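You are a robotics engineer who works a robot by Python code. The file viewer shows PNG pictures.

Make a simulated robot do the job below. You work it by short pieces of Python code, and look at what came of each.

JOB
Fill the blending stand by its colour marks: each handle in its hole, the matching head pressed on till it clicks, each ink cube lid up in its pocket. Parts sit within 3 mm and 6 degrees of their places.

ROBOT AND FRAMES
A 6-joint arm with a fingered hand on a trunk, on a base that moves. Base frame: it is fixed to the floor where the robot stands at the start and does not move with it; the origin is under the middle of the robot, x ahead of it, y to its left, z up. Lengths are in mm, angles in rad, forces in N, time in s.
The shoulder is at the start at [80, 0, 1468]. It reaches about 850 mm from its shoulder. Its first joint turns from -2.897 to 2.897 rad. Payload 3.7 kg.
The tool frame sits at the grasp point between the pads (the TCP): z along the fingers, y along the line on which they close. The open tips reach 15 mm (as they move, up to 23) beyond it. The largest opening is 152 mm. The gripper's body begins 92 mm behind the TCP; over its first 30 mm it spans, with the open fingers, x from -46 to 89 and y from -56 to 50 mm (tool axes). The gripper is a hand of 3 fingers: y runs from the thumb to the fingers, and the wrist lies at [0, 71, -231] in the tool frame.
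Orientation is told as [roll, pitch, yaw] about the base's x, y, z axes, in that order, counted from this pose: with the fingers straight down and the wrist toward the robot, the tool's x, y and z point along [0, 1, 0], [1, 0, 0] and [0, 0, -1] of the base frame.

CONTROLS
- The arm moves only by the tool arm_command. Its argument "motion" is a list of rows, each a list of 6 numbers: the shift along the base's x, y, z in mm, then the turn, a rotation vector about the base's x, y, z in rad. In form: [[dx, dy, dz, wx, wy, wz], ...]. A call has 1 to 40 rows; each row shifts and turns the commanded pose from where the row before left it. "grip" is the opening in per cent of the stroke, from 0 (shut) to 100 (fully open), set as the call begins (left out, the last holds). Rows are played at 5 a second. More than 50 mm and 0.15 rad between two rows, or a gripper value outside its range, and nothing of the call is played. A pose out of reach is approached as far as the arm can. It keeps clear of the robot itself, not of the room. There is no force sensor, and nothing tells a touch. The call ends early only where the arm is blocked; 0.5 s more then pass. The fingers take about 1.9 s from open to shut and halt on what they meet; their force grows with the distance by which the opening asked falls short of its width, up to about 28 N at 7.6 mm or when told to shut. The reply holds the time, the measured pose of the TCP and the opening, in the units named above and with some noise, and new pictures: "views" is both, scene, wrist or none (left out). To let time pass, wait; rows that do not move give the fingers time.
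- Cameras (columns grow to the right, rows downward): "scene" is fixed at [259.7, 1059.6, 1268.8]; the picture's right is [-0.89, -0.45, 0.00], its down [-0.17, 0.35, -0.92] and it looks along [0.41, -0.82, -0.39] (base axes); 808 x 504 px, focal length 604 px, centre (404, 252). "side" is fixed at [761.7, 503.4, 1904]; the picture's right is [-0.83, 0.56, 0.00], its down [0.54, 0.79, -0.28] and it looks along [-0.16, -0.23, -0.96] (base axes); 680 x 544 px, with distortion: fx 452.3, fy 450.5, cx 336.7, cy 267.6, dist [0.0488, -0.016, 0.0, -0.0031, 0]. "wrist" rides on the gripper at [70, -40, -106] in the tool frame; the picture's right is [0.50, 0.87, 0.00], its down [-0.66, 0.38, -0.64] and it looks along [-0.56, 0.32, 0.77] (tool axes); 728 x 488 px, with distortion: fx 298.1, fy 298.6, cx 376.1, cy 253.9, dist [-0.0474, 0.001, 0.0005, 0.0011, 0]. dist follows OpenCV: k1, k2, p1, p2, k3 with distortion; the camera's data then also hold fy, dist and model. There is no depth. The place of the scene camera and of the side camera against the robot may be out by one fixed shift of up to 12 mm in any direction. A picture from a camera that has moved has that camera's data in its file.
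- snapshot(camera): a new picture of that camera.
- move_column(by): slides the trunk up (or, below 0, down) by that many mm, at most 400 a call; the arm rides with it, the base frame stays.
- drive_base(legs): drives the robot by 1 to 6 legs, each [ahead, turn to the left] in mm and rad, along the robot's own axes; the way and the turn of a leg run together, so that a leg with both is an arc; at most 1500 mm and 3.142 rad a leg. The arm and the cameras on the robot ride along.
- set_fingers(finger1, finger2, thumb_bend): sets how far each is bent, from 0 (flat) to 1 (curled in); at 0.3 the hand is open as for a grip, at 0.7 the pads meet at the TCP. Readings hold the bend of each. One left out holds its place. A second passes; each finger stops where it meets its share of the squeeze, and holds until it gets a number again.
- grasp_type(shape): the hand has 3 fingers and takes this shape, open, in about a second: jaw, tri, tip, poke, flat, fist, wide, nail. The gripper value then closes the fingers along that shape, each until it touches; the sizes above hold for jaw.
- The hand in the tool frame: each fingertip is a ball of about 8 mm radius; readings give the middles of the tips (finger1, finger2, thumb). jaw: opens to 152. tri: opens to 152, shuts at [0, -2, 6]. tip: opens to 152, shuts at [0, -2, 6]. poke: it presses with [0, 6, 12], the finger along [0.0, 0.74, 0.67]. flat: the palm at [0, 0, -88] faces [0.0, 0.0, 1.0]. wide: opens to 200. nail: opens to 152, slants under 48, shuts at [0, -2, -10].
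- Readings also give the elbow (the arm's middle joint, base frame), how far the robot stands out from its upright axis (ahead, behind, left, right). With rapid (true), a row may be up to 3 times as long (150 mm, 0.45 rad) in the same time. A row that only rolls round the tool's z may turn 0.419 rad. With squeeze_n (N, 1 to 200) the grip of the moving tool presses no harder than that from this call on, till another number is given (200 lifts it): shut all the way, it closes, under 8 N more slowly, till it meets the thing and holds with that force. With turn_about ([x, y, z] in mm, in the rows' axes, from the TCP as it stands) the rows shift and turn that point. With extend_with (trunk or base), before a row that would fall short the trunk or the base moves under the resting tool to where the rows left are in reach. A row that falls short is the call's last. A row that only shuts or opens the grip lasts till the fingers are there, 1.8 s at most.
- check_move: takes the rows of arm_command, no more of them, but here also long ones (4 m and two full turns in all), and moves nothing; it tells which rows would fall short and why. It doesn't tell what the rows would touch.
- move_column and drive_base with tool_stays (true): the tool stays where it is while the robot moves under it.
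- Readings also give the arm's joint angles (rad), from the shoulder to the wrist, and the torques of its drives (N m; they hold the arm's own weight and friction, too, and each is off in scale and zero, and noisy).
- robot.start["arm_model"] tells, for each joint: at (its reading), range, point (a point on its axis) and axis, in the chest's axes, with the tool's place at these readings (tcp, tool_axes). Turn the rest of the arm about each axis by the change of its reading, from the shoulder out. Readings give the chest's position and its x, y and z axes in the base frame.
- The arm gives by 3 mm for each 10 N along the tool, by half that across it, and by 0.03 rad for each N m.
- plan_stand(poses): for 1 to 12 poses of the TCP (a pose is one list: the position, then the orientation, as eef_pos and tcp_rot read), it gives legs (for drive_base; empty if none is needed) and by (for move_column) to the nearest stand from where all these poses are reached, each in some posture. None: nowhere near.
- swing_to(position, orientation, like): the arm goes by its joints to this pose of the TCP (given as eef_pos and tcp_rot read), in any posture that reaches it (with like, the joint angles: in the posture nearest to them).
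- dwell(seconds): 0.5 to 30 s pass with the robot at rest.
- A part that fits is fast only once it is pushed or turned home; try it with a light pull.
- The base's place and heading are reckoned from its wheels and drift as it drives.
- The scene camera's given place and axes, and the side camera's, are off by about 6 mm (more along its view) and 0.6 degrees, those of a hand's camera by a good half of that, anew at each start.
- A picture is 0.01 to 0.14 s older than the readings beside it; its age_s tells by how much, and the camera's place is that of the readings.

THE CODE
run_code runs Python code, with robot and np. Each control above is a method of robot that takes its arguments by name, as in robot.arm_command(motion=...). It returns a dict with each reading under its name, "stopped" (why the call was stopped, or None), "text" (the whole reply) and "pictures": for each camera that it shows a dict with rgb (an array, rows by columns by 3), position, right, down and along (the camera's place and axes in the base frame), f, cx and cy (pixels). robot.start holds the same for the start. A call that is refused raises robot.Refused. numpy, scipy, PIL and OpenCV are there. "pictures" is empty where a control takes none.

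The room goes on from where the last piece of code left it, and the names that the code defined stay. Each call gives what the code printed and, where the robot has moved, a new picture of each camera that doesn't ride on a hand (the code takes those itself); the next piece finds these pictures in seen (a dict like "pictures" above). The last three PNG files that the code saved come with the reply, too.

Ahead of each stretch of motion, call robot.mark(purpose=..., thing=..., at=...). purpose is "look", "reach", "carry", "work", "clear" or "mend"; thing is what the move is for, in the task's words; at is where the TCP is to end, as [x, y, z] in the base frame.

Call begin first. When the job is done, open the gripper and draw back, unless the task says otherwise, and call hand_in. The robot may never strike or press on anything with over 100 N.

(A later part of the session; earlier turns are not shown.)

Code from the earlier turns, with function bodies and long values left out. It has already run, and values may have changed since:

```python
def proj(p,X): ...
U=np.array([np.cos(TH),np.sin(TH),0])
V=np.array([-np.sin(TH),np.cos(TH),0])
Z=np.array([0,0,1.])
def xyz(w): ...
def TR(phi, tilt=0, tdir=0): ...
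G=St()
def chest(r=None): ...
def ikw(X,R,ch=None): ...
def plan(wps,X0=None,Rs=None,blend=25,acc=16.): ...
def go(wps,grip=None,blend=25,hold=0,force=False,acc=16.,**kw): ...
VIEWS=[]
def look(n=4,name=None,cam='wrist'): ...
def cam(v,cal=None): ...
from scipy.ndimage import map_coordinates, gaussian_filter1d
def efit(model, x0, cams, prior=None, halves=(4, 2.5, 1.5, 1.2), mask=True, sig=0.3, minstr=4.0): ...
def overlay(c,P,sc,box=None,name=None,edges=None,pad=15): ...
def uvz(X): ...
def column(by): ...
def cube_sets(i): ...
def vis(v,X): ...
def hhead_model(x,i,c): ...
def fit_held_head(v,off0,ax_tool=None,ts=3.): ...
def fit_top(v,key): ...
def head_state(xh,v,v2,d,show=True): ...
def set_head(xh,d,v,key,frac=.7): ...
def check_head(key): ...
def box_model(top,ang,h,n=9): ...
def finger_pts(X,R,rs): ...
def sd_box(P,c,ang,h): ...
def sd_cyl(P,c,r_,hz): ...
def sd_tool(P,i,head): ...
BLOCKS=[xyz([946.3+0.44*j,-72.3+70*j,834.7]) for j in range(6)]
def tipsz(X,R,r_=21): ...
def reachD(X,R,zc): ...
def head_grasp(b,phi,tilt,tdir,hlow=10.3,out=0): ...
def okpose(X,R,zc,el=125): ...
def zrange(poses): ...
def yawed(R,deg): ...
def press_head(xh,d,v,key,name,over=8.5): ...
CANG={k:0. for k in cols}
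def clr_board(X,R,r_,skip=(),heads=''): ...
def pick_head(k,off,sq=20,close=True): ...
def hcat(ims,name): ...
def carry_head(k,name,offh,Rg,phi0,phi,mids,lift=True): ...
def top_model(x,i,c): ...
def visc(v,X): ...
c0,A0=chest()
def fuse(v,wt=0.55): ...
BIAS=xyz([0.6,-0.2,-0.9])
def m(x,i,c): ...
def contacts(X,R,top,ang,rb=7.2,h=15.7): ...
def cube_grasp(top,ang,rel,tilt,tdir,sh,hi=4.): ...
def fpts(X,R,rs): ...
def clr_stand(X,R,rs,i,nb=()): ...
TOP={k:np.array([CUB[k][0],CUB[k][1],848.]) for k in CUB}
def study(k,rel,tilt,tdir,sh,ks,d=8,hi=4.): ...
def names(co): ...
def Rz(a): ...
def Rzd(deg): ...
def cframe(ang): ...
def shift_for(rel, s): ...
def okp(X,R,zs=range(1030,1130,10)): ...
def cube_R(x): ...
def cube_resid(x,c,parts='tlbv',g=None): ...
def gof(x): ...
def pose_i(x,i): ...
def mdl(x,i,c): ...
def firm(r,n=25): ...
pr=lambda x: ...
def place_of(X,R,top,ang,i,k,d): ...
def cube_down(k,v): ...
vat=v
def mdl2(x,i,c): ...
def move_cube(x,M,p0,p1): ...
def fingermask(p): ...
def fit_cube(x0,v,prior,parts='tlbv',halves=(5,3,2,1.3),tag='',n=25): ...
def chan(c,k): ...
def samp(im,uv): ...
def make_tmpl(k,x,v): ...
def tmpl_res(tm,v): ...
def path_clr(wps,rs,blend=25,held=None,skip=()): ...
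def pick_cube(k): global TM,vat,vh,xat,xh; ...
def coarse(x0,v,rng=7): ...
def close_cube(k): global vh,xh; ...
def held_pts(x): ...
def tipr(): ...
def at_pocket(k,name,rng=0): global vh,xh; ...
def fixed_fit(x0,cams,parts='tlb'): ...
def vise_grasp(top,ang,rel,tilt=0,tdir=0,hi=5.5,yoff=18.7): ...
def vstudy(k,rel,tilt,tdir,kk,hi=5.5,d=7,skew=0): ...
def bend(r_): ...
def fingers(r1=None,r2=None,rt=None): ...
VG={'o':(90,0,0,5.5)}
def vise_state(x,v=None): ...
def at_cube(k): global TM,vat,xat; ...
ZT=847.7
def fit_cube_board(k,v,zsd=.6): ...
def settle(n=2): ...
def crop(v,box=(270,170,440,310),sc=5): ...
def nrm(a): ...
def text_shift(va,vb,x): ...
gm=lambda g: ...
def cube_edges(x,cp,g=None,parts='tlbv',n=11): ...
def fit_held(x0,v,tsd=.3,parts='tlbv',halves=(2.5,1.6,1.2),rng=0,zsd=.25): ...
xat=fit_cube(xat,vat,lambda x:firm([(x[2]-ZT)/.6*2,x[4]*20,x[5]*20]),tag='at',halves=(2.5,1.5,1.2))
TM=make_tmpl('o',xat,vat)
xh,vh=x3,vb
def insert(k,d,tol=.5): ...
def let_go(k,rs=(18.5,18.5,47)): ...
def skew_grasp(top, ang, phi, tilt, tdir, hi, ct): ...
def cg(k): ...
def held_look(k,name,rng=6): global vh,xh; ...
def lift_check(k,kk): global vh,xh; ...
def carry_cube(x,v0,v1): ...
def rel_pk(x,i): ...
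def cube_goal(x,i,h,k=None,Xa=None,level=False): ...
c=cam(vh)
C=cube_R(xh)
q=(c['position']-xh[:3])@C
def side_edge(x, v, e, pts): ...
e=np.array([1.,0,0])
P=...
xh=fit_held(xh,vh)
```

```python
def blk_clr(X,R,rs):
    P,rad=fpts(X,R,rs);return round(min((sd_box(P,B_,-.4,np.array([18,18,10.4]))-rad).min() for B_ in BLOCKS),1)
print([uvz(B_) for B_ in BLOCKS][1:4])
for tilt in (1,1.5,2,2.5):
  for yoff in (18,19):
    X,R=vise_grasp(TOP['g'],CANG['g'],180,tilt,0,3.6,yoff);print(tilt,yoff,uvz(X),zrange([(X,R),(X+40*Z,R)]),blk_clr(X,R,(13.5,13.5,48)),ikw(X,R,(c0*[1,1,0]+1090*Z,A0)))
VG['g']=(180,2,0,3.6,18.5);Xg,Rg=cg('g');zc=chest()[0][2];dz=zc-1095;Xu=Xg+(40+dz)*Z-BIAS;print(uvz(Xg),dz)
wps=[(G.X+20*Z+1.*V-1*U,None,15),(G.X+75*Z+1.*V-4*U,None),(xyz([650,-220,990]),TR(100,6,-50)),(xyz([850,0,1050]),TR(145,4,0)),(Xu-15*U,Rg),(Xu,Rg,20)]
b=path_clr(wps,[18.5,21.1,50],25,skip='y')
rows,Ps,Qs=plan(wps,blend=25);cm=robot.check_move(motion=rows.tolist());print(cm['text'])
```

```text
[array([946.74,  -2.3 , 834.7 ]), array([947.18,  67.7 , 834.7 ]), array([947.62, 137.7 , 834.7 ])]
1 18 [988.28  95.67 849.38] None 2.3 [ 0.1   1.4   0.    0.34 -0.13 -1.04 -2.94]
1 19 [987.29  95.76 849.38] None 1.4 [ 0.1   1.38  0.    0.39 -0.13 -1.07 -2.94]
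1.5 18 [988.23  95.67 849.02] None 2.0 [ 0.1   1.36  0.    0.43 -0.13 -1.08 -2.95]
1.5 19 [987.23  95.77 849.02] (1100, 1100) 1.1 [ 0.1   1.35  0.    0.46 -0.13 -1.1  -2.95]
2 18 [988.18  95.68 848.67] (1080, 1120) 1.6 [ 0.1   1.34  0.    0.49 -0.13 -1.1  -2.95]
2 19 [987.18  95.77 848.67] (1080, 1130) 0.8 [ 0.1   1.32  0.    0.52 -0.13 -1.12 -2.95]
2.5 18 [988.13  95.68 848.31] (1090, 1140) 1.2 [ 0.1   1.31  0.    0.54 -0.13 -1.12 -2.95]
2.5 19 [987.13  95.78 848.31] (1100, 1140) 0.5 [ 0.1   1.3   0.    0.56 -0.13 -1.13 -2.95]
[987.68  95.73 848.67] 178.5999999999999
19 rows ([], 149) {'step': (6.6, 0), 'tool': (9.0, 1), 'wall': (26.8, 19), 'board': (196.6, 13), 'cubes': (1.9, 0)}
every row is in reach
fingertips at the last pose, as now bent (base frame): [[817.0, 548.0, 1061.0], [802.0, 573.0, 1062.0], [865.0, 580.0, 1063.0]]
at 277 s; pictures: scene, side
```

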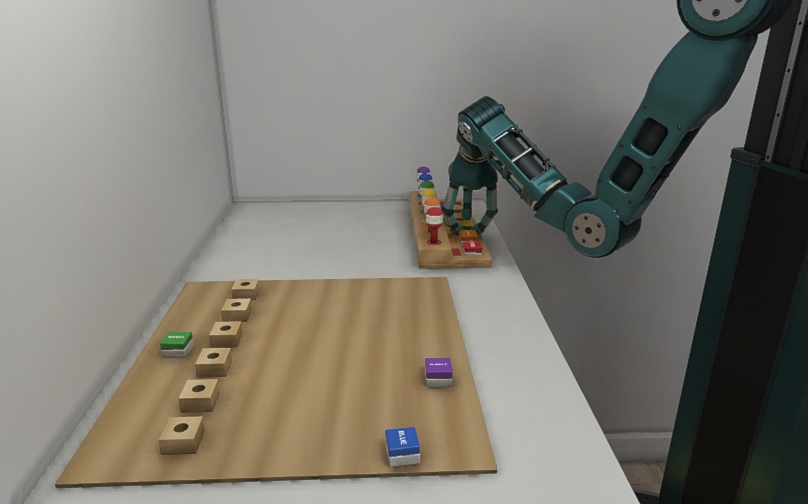

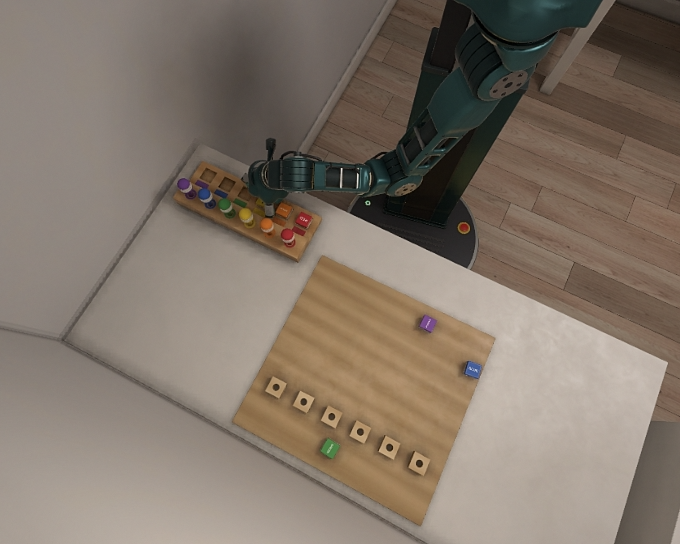

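```python
VG['g']=(180,2,0,3.6,18.1);Xg,Rg=cg('g');Xu=Xg+(40+dz)*Z-BIAS-.8*U+1.2*V
wps=wps[:4]+[(Xu-15*U,Rg),(Xu,Rg,20)]
robot.mark(purpose='reach',thing='green ink cube',at=Xg.tolist())
r=go(wps,blend=25);assert not r['stopped'];print(r['fingertips'])
r=column(-dz);fingers(12.5,12.5,45)
Xg,Rg,Xa=pick_cube('g');im0=fit_cube.im;v=len(VIEWS)-1;c=cam(v)
P=np.vstack([box_model(BLOCKS[j]*[1,1,0]+845.1*Z,-.4,18)[0] for j in(1,2,3)]);P=P[(P-c['position'])@c['along']>30]
hcat([im0],'a.png');hcat([overlay(c,P,3,box=(250,0,728,330))],'b.png')
```

```text
t 281.9 stop None uvz [ 988.27   96.6  1066.9 ] err [ 1.59 -0.48 -1.27] rot err [-0.1   0.08 -0.18] gap 44.3 chest z 1273.6
[[14.8, 8.6, 6.2], [-18.0, 11.0, 6.6], [-0.4, -48.2, 7.1]]
t 284.5 stop None uvz [987.47  96.81 889.7 ] err [ 0.8  -0.27  0.13] rot err [ 0.02 -0.06 -0.  ] gap 44.3 chest z 1096.2
t 285.4 stop None uvz [986.58  95.82 889.9 ] err [-0.1  -1.27  0.33] rot err [ 0.02 -0.06 -0.  ] gap 39.9 chest z 1096.1
[[12.1, 5.8, 5.5], [-12.0, 7.2, 6.6], [-0.8, -45.4, 6.4]] [0.67, 0.67, 0.49] [13.4 14.  45.4]
g top [1005.53   94.24  847.38] yaw,tilts [-5.72  0.04 -0.  ] sd [0.07 0.05 0.16 0.15 0.05 0.05] rms 0.15 {'t1': (25, -0.01), 't2': (25, 0.02), 'l3': (25, 0.1), 'b3': (23, -0.13), 'v0': (6, -0.13), 'v2': (6, 0.2)}
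move [ -0.43  -0.74 -40.59] [ 0.    0.   -0.12]
at 285 s; pictures: scene, side, a.png, b.png
```

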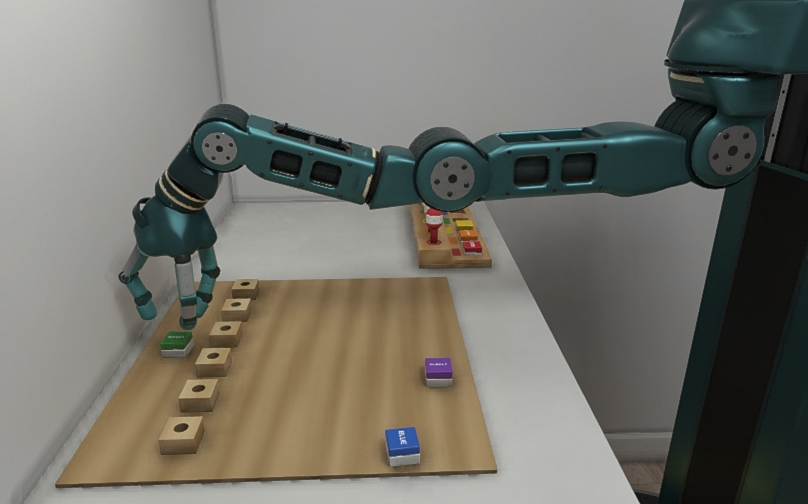

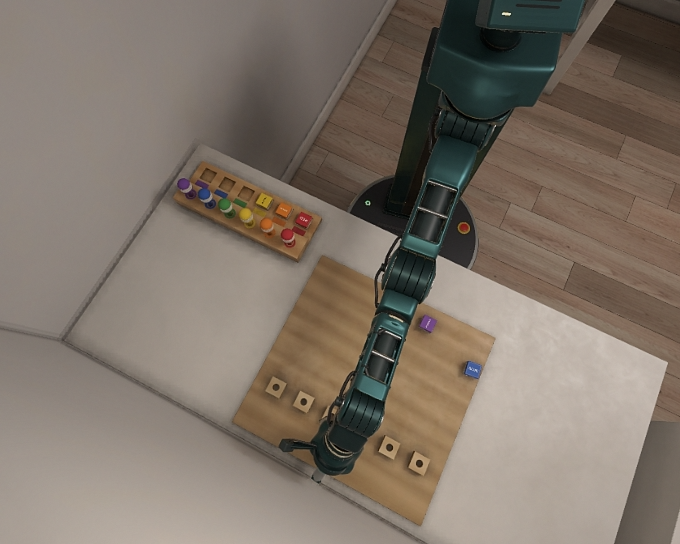

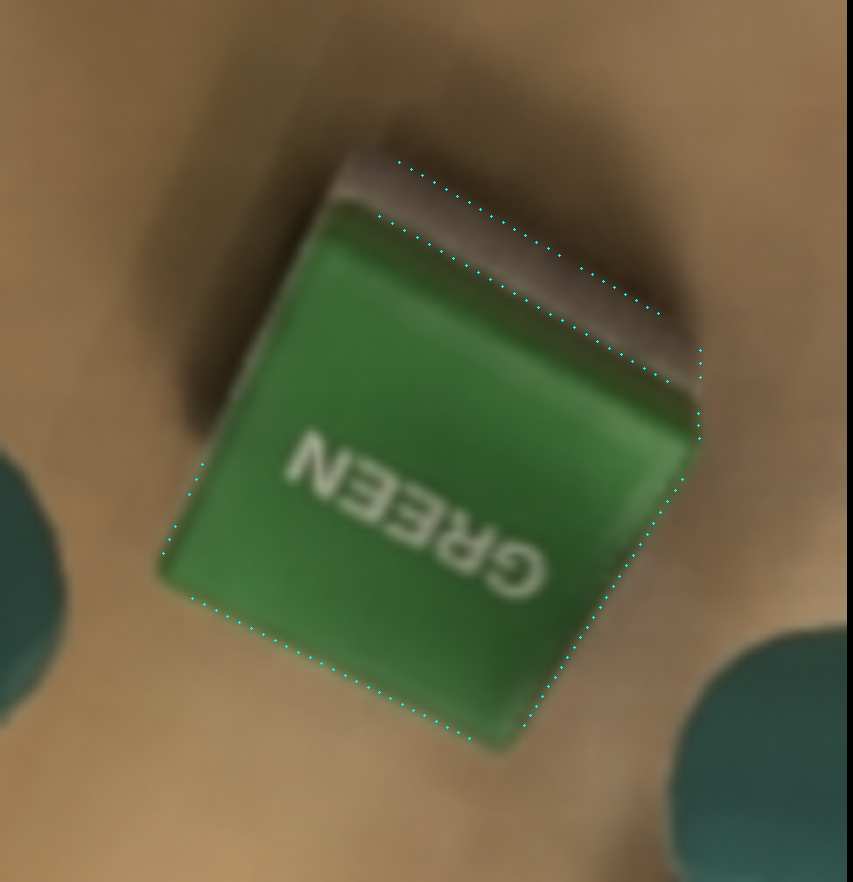

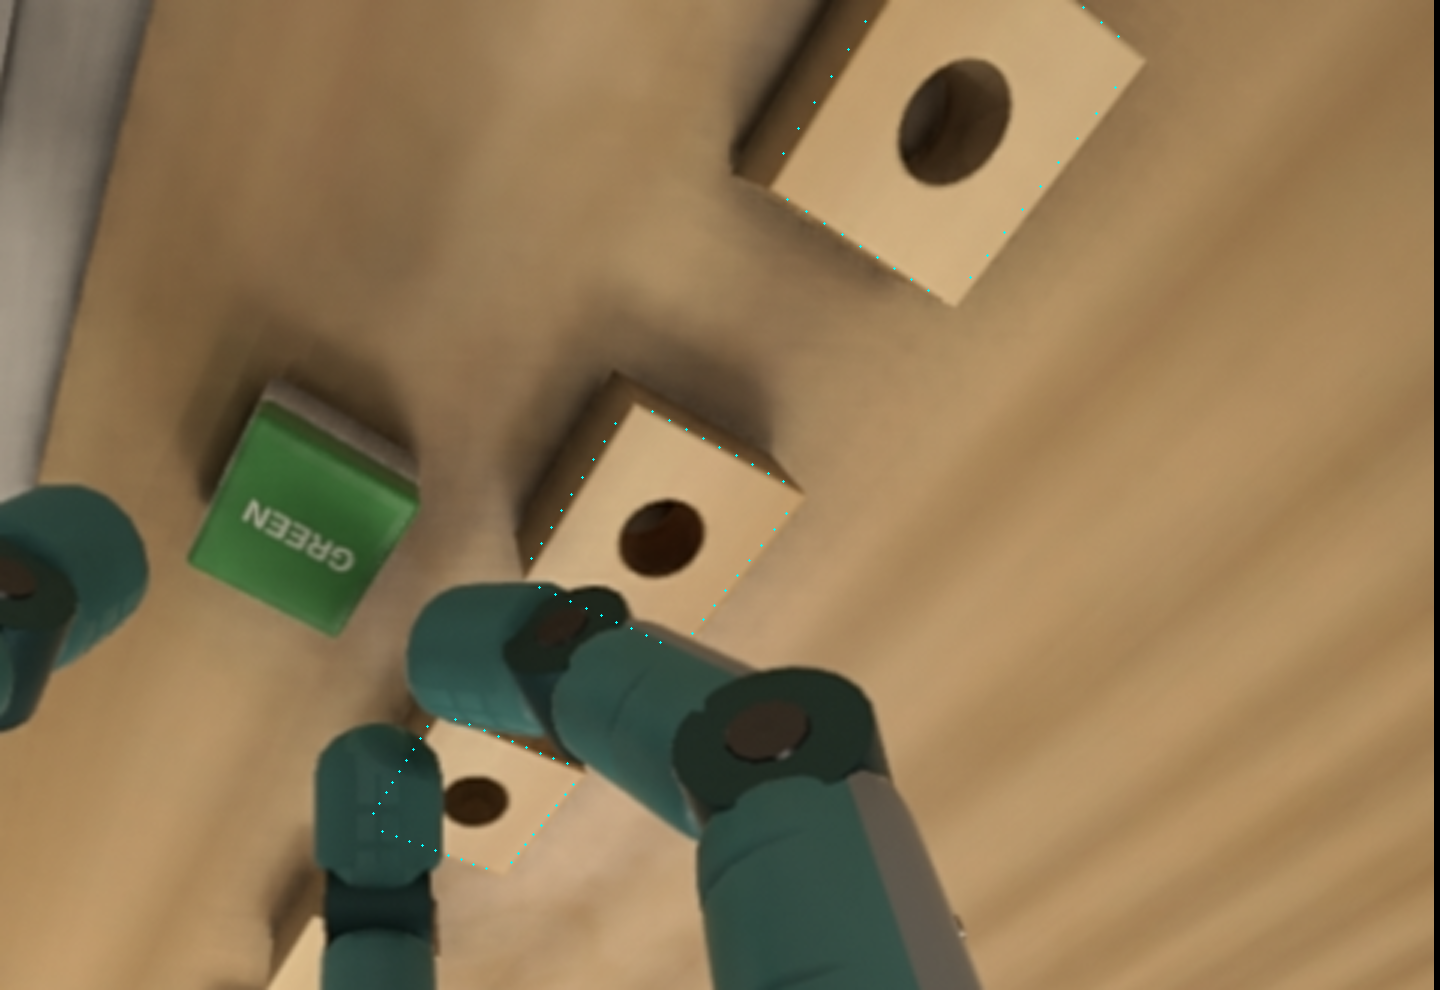

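```python
Xt=G.X+Xg-Xa
r=go([(Xt+14*Z,Rg,22),(Xt,None,8)],blend=0,hold=1)
P=at_cube('g');im0=fit_cube.im
good=lambda P:P[:,2].max()<-2.6 and P[:,2].min()>-8 and np.abs(P[:,:2]).min(1).max()<14.5
if good(P): fingers(11.5,11.5,32.5);settle(2);held_look('g','grip_cube_g',6);hcat([im0,fit_cube.im],'a.png')
else: hcat([im0],'a.png')
```

```text
t 286.9 stop None uvz [986.78  96.17 849.5 ] err [ 0.53 -0.18  0.52] rot err [ 0.02 -0.06  0.12] gap 39.9 chest z 1096.1
at top [1004.99   94.29  847.89] yaw,tilts [-5.77  0.04  0.01] sd [0.06 0.05 0.11 0.13 0.05 0.05] rms 0.17 {'t1': (25, -0.0), 't2': (24, 0.0), 'l3': (25, 0.16), 'b3': (25, -0.12), 'v0': (6, -0.13), 'v2': (5, -0.1)}
balls in cube frame [-24.24 -12.11  -5.26 -25.6   11.99  -6.37  26.96   0.78  -4.41]
t 288.0 stop None uvz [987.65  96.72 848.7 ] err [ 1.4   0.37 -0.28] rot err [ 0.02 -0.19  0.06] gap 30.0 chest z 1096.1
[[11.6, 5.9, 6.6], [-11.1, 6.9, 5.8], [-0.1, -36.3, 6.8]] [0.67, 0.68, 0.56] [13.  13.1 36.3]
t 288.5 [[11.0, 5.3, 5.6], [-11.1, 6.9, 5.8], [-0.1, -36.3, 6.8]] [12.2 13.1 36.3]
  coarse 0.93 [-4.  0.  0.] 0.0
  held top [1002.21   94.12  847.43] yaw,tilts [-6.43  0.25 -0.41] sd [0.03 0.03 0.06 0.09 0.09 0.12] rms 0.21 {'b0': (16, 0.4), 't1': (24, -0.12), 't2': (6, -0.52), 'l3': (25, -0.04), 'b3': (25, -0.11), 'v0': (1, -0.53), 'v2': (1, -0.61)}
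  text rms 0.086 747 in tool [  0.21 -14.74   1.28]
balls in cube frame [-19.76 -11.07  -4.89 -21.63  11.01  -5.23  21.71   0.56  -4.86]
at 289 s; pictures: scene, side, a.png
```

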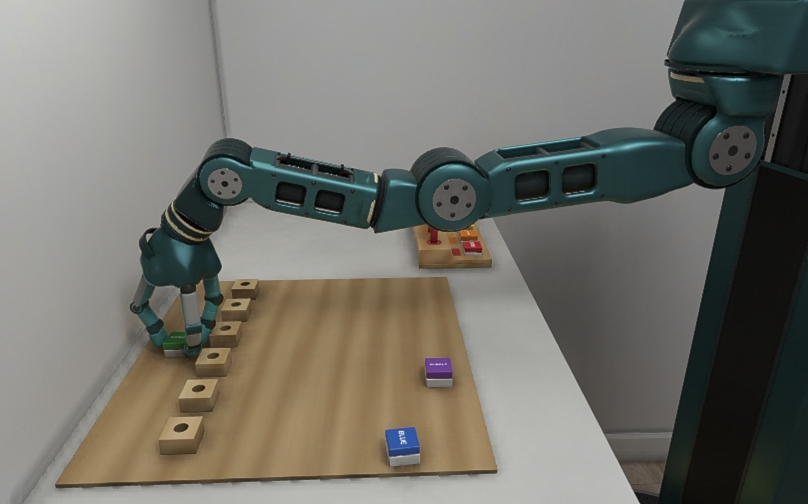

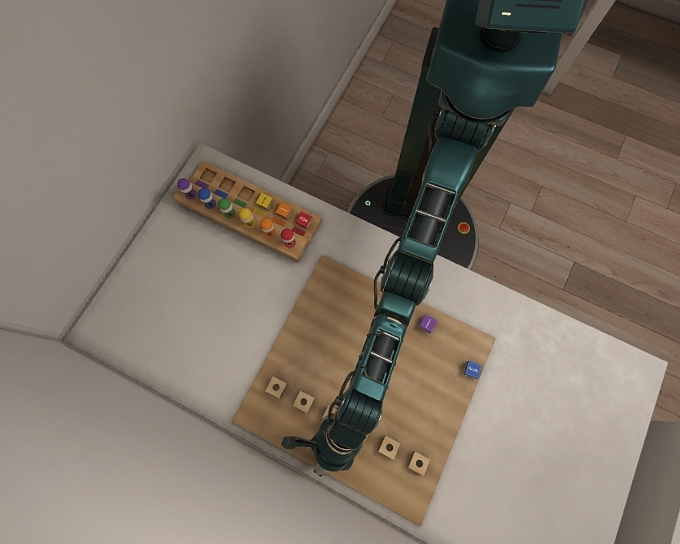

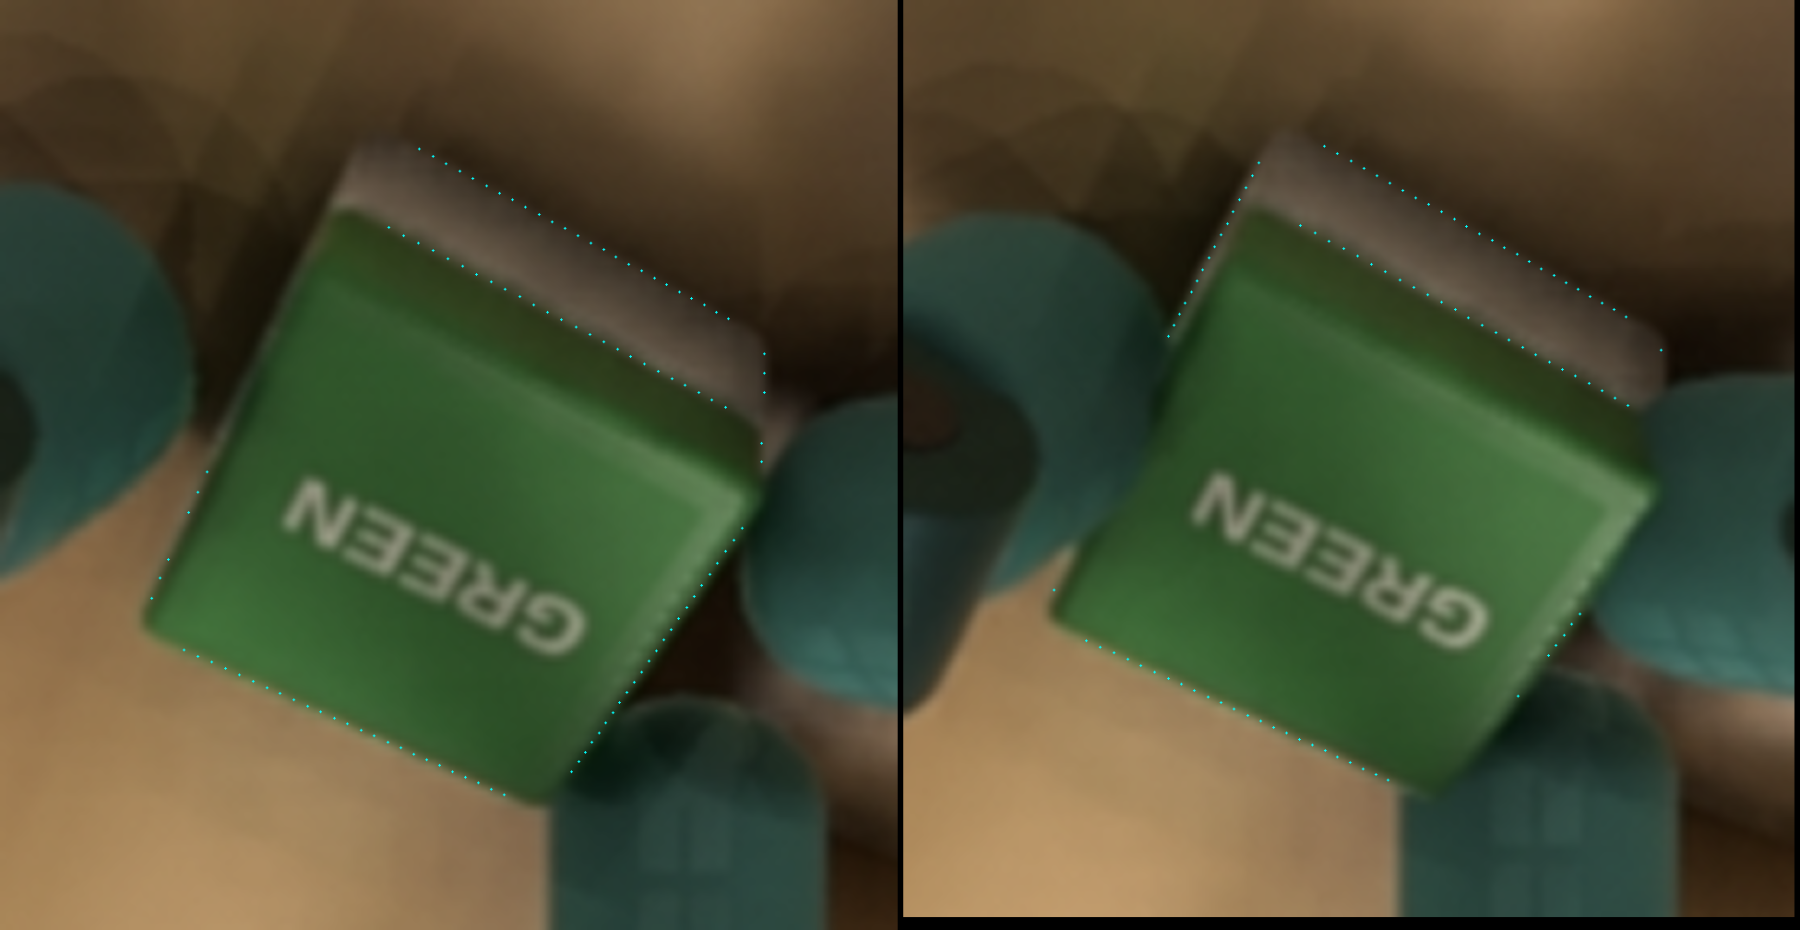

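```python
hp=held_pts(xh);Xp,Rp=cube_goal(xh,3,12,k=-1)
robot.mark(purpose='carry',thing='green ink cube',at=(Xp-18*Z).tolist())
r=column(205);print(r['fingertips'],np.round(tipr(),1))
look(2,'lift_g');v=len(VIEWS)-1;fuse(v);x0=carry_cube(xh,vh,v);x=fit_held(x0,v,rng=2);print('slip',uvz(x[:3]-x0[:3]),x[3:]-x0[3:])
assert np.abs(x[:3]-x0[:3]).max()<1.5 and tmpl_res(TM,v)(x).std()*.12<.3
wps=[(xyz([830,-70,1025]),TR(135,3,-25)),(xyz([640,-305,975]),TR(95,3,-60)),(Xp+85*Z-2*U,Rp),(Xp+25*Z-2*U,Rp),(Xp,None,22)]
b=path_clr(wps,tipr(),25,held=hp,skip='g')
assert min(v_[0] for v_ in b.values())>6
r=go(wps,blend=25,hold=1);print(r['fingertips'])
x=at_pocket('g','hov_pk_g',rng=2)
e=np.array([1.,0,0]);print('base',side_edge(xh,vh,e,[[15.96,y_,-22.3] for y_ in(-13,-10,-7,-4)]))
```

```text
t 291.8 stop None uvz [ 988.06   96.84 1054.  ] err [1.81 0.49 0.02] rot err [ 0. -0.  0.] gap 29.9 chest z 1301.4
[[11.0, 5.3, 5.6], [-11.1, 6.9, 5.8], [-0.1, -36.3, 6.8]] [12.2 13.1 36.3]
  coarse 0.93 [-0.  -0.5  0. ] 0.0
  held top [1001.85   94.3  1051.77] yaw,tilts [-6.83  0.81 -0.29] sd [0.03 0.03 0.06 0.08 0.12 0.09] rms 0.45 {'b0': (2, 0.59), 't1': (24, 0.24), 't2': (12, 0.25), 'l3': (24, 0.06), 'b3': (25, -0.76), 'v0': (1, -0.59), 'v2': (2, 0.3)}
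  text rms 0.162 747 in tool [  0.33 -14.78   1.46]
slip [ 0.03 -0.12 -0.18] [-0.43  0.58 -0.04]
19 rows ([], 183) {'step': (20.4, 19), 'tool': (9.4, 19), 'wall': (30.0, 0), 'board': (177.5, 5), 'cubes': (15.7, 19), 'held': (23.0, 14)}
t 295.9 stop None uvz [ 559.08 -355.59  873.5 ] err [ 1.81 -0.13 -0.76] rot err [-0.   -0.    0.28] gap 29.6 chest z 1301.4
[[11.0, 5.3, 5.6], [-11.1, 5.8, 6.4], [-0.1, -36.3, 6.8]]
locate 127 [ 0.    0.45  0.52 -2.8  -1.7   0.45] n 218 rms 0.21 cmd err [ 0.68 -0.66 -0.95]
  coarse 0.89 [0. 0. 0.] 0.0
  held top [ 557.77 -371.03  872.31] yaw,tilts [-91.32  -0.48  -0.71] sd [0.03 0.03 0.07 0.09 0.08 0.11] rms 0.7 {'b0': (14, 0.14), 't1': (22, 0.81), 't2': (8, -0.01), 'l3': (2, 1.0), 'b3': (25, -0.52), 'v0': (1, 0.43), 'v2': (2, -0.41)}
  text rms 0.25 747 in tool [  0.24 -14.87   1.54]
slip [-0.03 -0.14 -0.25] [-0.77 -0.16 -0.46] | rel pocket [-0.39 -0.28 11.61 -0.56 -0.48 -0.71]
base [(np.float64(0.2), 121), (np.float64(0.1), 117), (np.float64(0.05), 97), (np.float64(0.05), 90)]
at 296 s; pictures: scene, side, a.png
```

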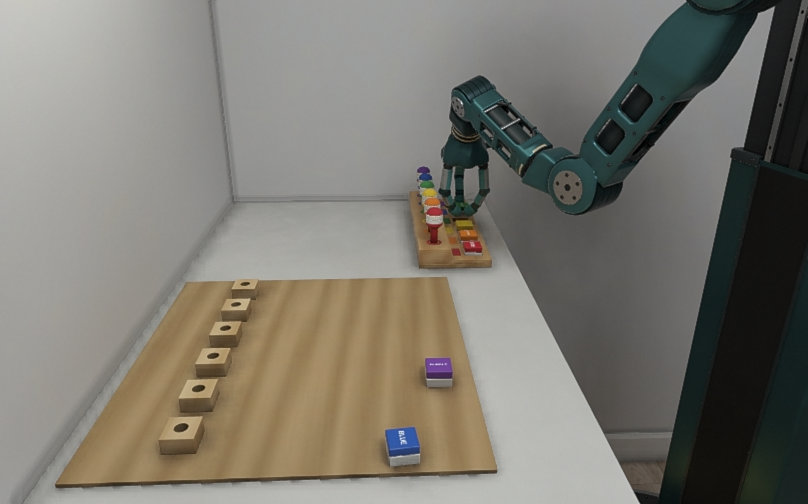

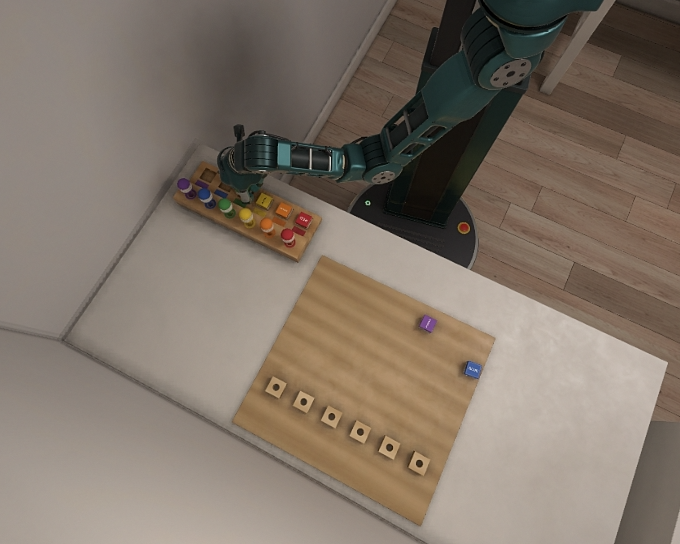

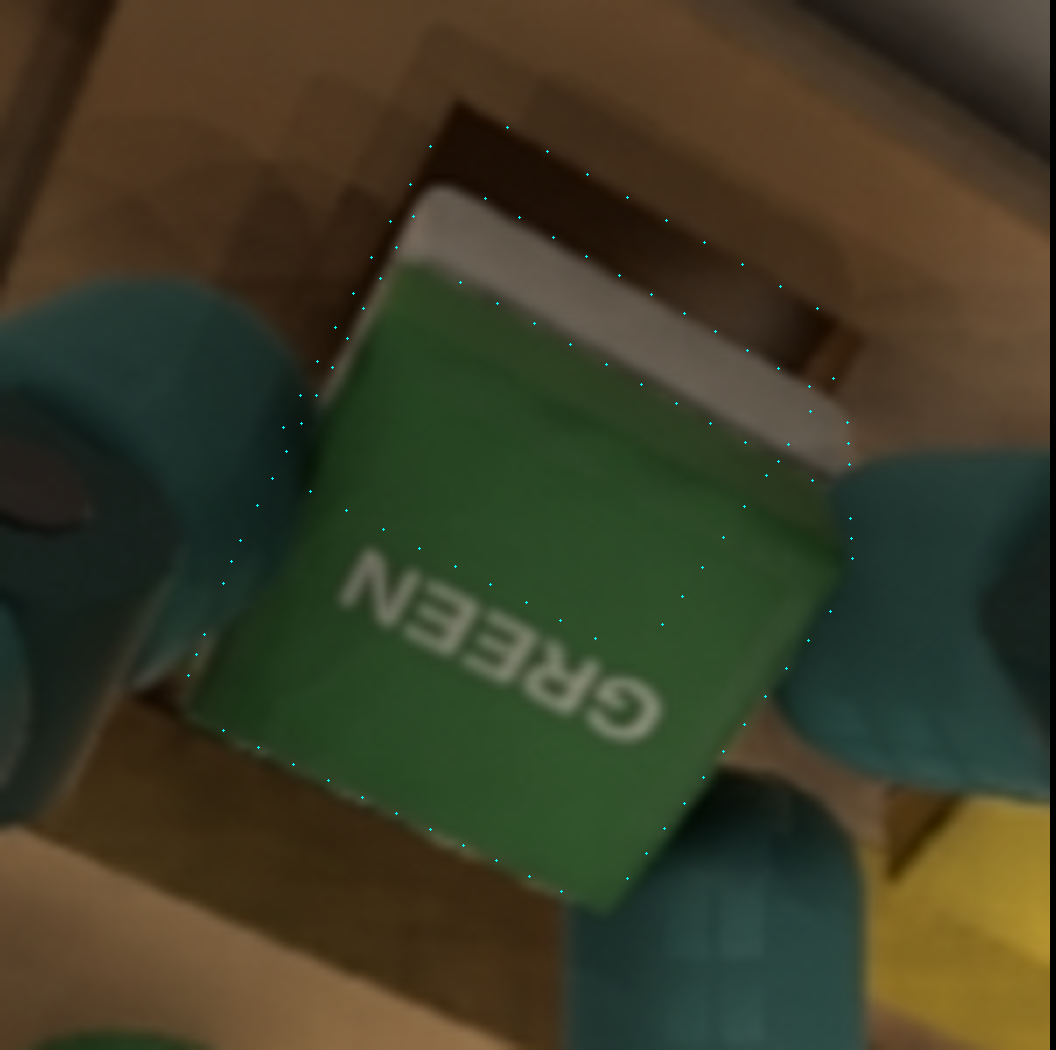

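```python
xh=xh.copy();xh[:3]+=.25*cube_R(xh)[:,1];TM['P']=TM['P']-[0,.25,0]
insert('g',6.3)
```

```text
t 296.6 stop None uvz [ 559.56 -354.71  864.5 ] err [ 2.29  0.47 -0.45] rot err [-0.   -0.   -0.39] gap 29.6 chest z 1301.4
locate 128 [ 1.04 -0.16 -0.9  -1.19 -0.1  -0.97] n 212 rms 0.25 cmd err [ 0.89 -0.05 -0.72]
  held top [ 558.22 -370.15  863.23] yaw,tilts [-91.26  -0.53  -0.93] sd [0.03 0.03 0.06 0.1  0.08 0.09] rms 0.47 {'b0': (14, 0.06), 't1': (25, 0.59), 't2': (9, 0.81), 'l3': (1, 0.6), 'b3': (25, 0.05), 'v2': (1, -0.76)}
  text rms 0.247 747 in tool [ -0.01 -14.87   1.54]
slip [-0.01  0.   -0.  ] [ 0.07 -0.04 -0.19] | rel pocket [ 0.13  0.59  2.53 -0.49 -0.53 -0.93]
clearance {'step': 8.0, 'plate': 3.5, 'tool': 10.8, 'nb0': 110.8, 'nb1': 55.9, 'nb2': 3.9}
t 297.7 stop None uvz [ 558.69 -355.26  857.  ] err [1.68 0.51 0.88] rot err [ 0.   -0.13 -0.43] gap 29.7 chest z 1301.4
locate 129 [ 0.76  1.08 -0.04 -1.54 -1.23  1.02] n 203 rms 0.26 cmd err [ 0.87 -0.64 -0.03]
  held top [ 558.07 -371.35  855.16] yaw,tilts [-91.13  -0.54  -1.14] sd [0.03 0.03 0.07 0.09 0.09 0.1 ] rms 0.98 {'t1': (24, 0.47), 't2': (10, 0.84), 'l3': (11, 0.8), 'v0': (1, 0.59)}
  text rms 0.239 747 in tool [ -0.04 -14.91   1.48]
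slip [ 0.03 -0.03  0.06] [-0.34 -0.   -0.26] | rel pocket [ 0.09 -0.62 -5.54 -0.37 -0.54 -1.14]
[[11.0, 5.3, 5.6], [-11.1, 5.8, 6.4], [-0.1, -36.3, 6.8]]
at 298 s; pictures: scene, side, a.png
```

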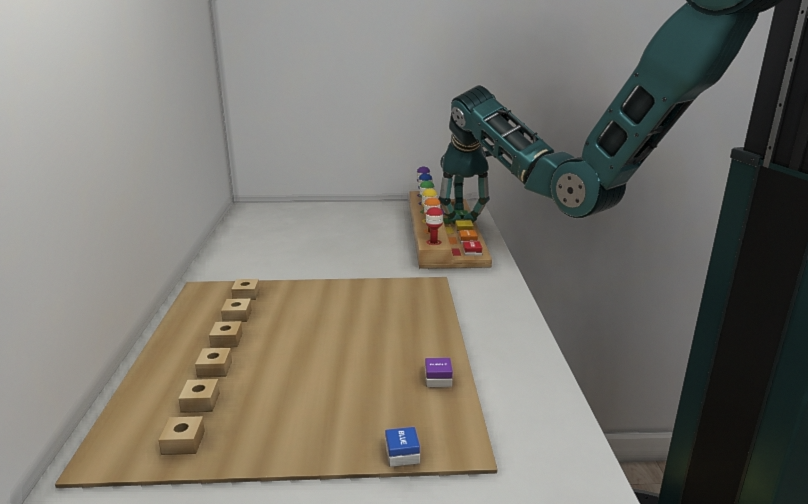

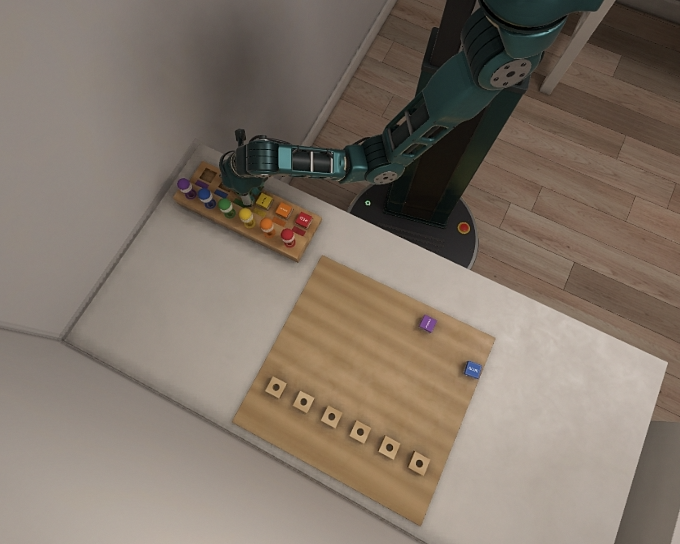

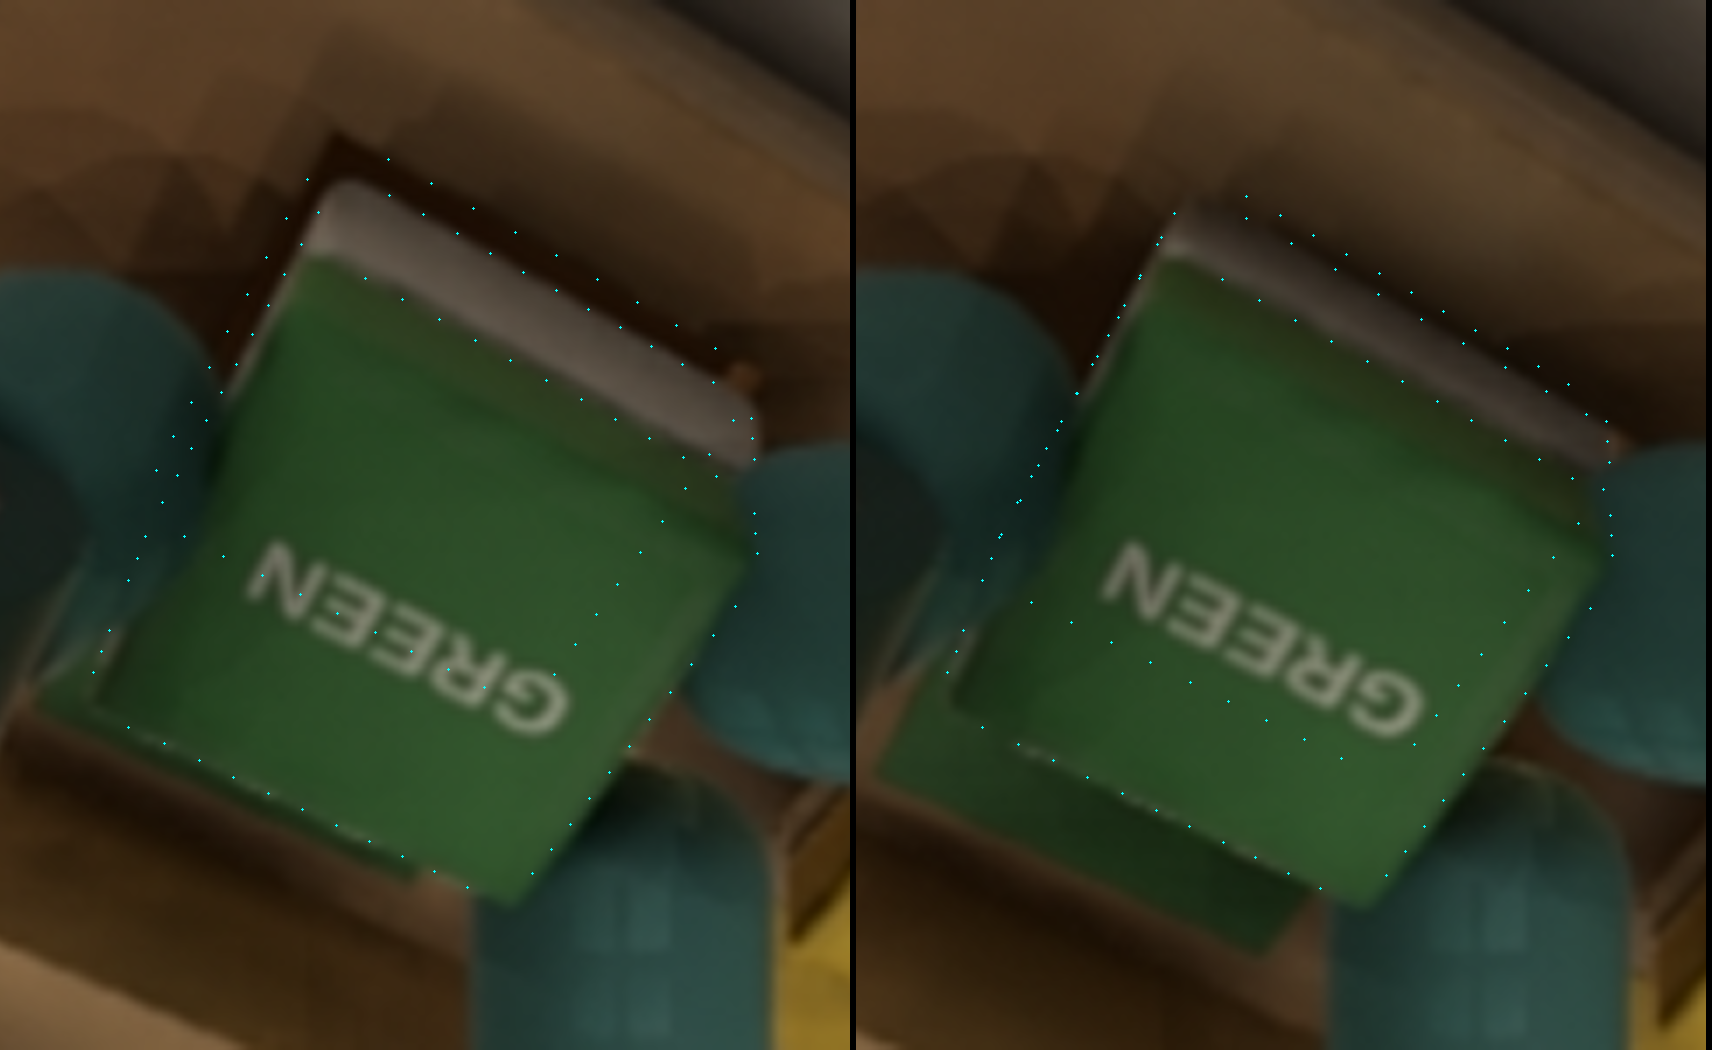

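```python
let_go('g',(17.5,17.5,46))
TOP['b'][2]=ZT;TOP['p'][2]=ZT
VG['b']=(180,0,0,4.8,18.5);Xg,Rg=cg('b')
wps=[(G.X+20*Z+1.*V-2*U,None,15),(G.X+50*Z+5*V-6*U,None),(xyz([565,-150,925]),TR(115,3,0)),(xyz([640,90,925]),TR(160,2,0)),(Xg+62*Z-30*V,Rg),(Xg+40*Z-BIAS,None,30)]
b=path_clr(wps,tipr(),30,skip='g')
```

```text
t 299.0 stop None uvz [ 558.6  -355.21  856.8 ] err [1.6  0.56 0.68] rot err [-0.03 -0.08 -0.43] gap 44.1 chest z 1301.4
[[15.5, 9.7, 6.2], [-14.7, 8.3, 5.1], [0.4, -47.7, 7.4]] [0.65, 0.66, 0.5] [18.3 16.9 47.7]
locate 130 [ 0.62  0.92 -0.15 -0.9  -2.12  1.28] n 198 rms 0.28 cmd err [ 0.71 -0.61 -0.21]
  coarse 0.91 [0. 0. 0.] 0.0
  held top [ 558.79 -371.03  851.89] yaw,tilts [-90.38  -0.21  -0.59] sd [0.07 0.07 0.15 0.18 0.28 0.2 ] rms 0.7 {'t1': (23, 0.01), 't2': (21, 0.43), 'l3': (19, 0.83), 'v0': (6, -0.2), 'v2': (2, 0.01)}
  text rms 0.186 747 in tool [ -0.9  -14.51   4.55]
SEAT g [ 0.58 -0.16 -8.81  0.38 -0.21 -0.59]
balls in cube frame [-23.83 -16.88  -2.27 -23.04  13.35  -1.44  33.28  -0.69  -1.76]
20 rows ([], 161) {'step': (6.9, 0), 'tool': (8.8, 1), 'wall': (158.2, 0), 'board': (29.4, 20), 'cubes': (3.6, 0)}
at 299 s; pictures: scene, side, a.png
```

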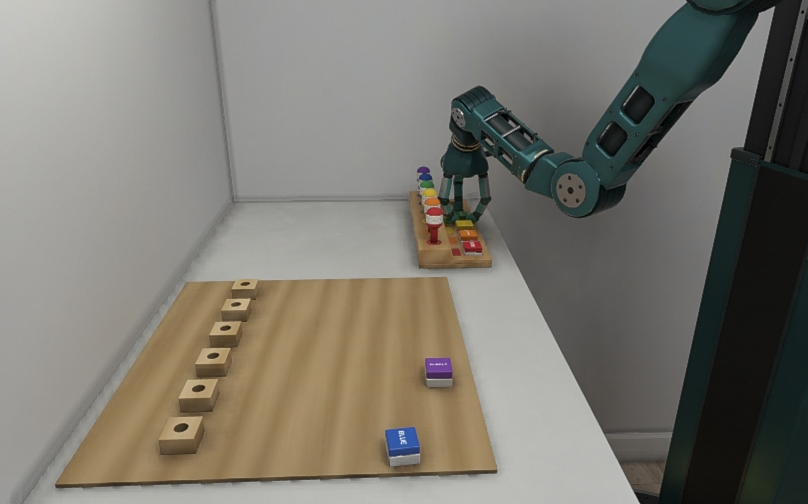

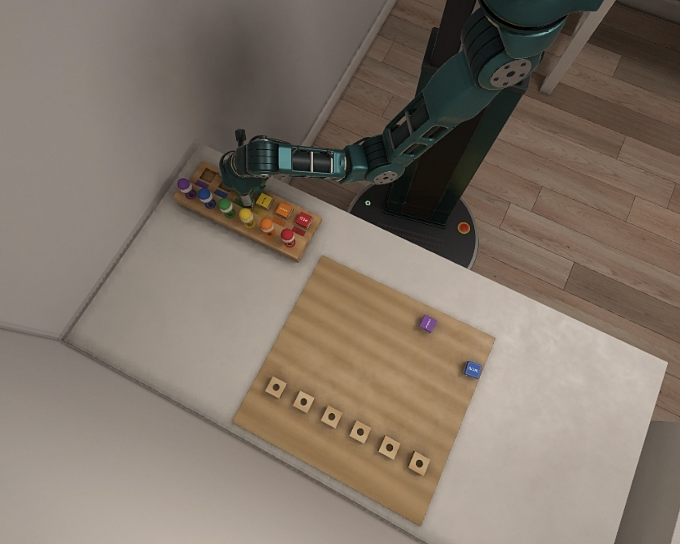

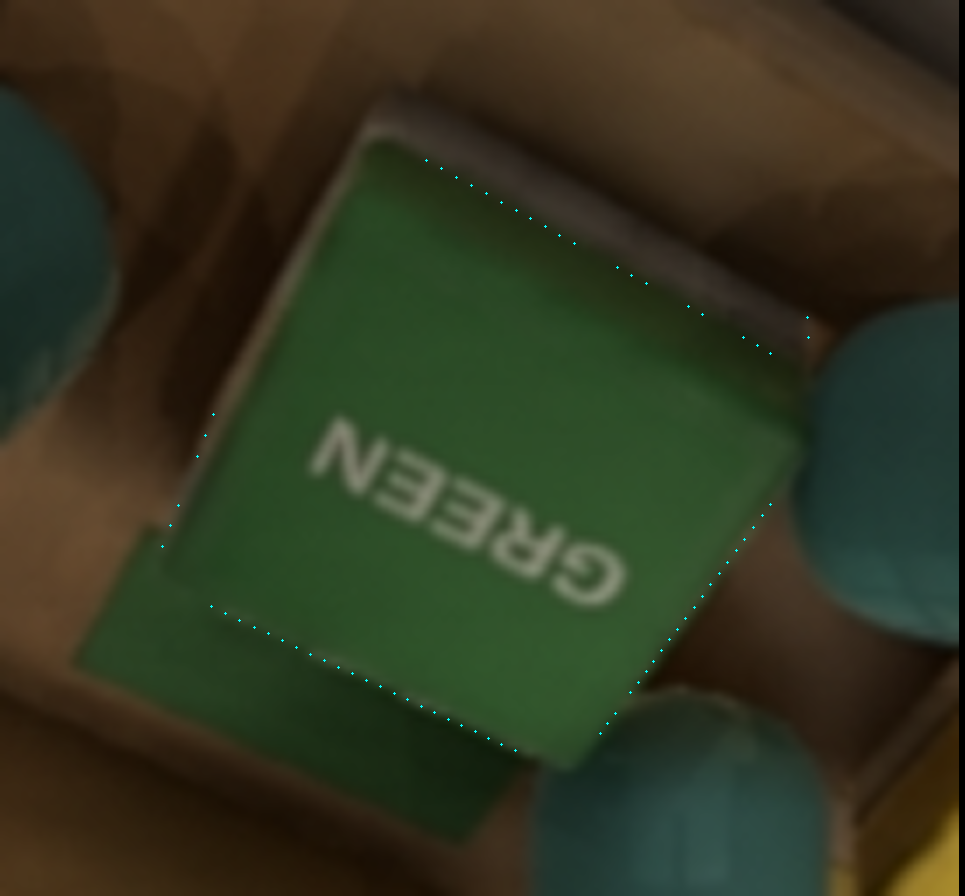

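```python
wps=[(G.X+20*Z+1.*V-2*U,None,15),(G.X+52*Z+8*V-14*U,None),(xyz([545,-160,925]),TR(115,4,0)),(xyz([630,90,925]),TR(160,2,0)),(Xg+62*Z-30*V,Rg),(Xg+40*Z-BIAS,None,30)]
b=path_clr(wps,tipr(),30,skip='g');assert b['tool'][0]>8
robot.mark(purpose='reach',thing='blue ink cube',at=Xg.tolist())
r=go(wps,blend=30,hold=1);print(r['fingertips'])
Xg,Rg,Xa=pick_cube('b');im0=fit_cube.im;hcat([im0],'a.png')
if efit.rms<.4 and np.linalg.norm((Xg-Xa)[:2])<5:
    r=go([(G.X+Xg-Xa,Rg,22)],hold=1);P=at_cube('b');hcat([im0,fit_cube.im],'a.png')
```

```text
20 rows ([], 161) {'step': (6.9, 0), 'tool': (9.1, 1), 'wall': (158.2, 0), 'board': (29.4, 20), 'cubes': (3.6, 0)}
t 303.5 stop None uvz [696.24 306.71 889.  ] err [ 0.93 -1.   -0.8 ] rot err [0.05 0.03 0.06] gap 43.0 chest z 1301.4
[[15.6, 9.4, 6.4], [-14.8, 9.0, 6.2], [0.3, -47.1, 5.5]]
b top [714.43 309.53 848.93] yaw,tilts [ 5.44  0.03 -0.03] sd [0.07 0.04 0.15 0.15 0.05 0.05] rms 0.19 {'b0': (24, 0.18), 't1': (25, 0.07), 't2': (25, 0.1), 'l3': (25, 0.11), 'b3': (22, -0.08), 'v0': (5, -0.63), 'v2': (5, 0.07)}
move [ -0.41   0.67 -38.95] [ 0.    0.   -0.76]
t 304.7 stop None uvz [696.32 308.49 851.3 ] err [1.41 0.12 0.45] rot err [-0.02  0.13 -0.1 ] gap 43.0 chest z 1301.4
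at top [714.56 309.38 848.02] yaw,tilts [5.47 0.04 0.06] sd [0.06 0.06 0.13 0.15 0.05 0.05] rms 0.29 {'b0': (25, -0.15), 't1': (25, 0.2), 't2': (25, -0.66), 'l3': (25, 0.16), 'b3': (24, -0.02), 'v0': (3, -1.01), 'v2': (5, -0.7)}
balls in cube frame [-28.32 -15.19  -4.26 -27.81  15.2   -4.09  28.23  -0.11  -3.35]
at 305 s; pictures: scene, side, a.png
```

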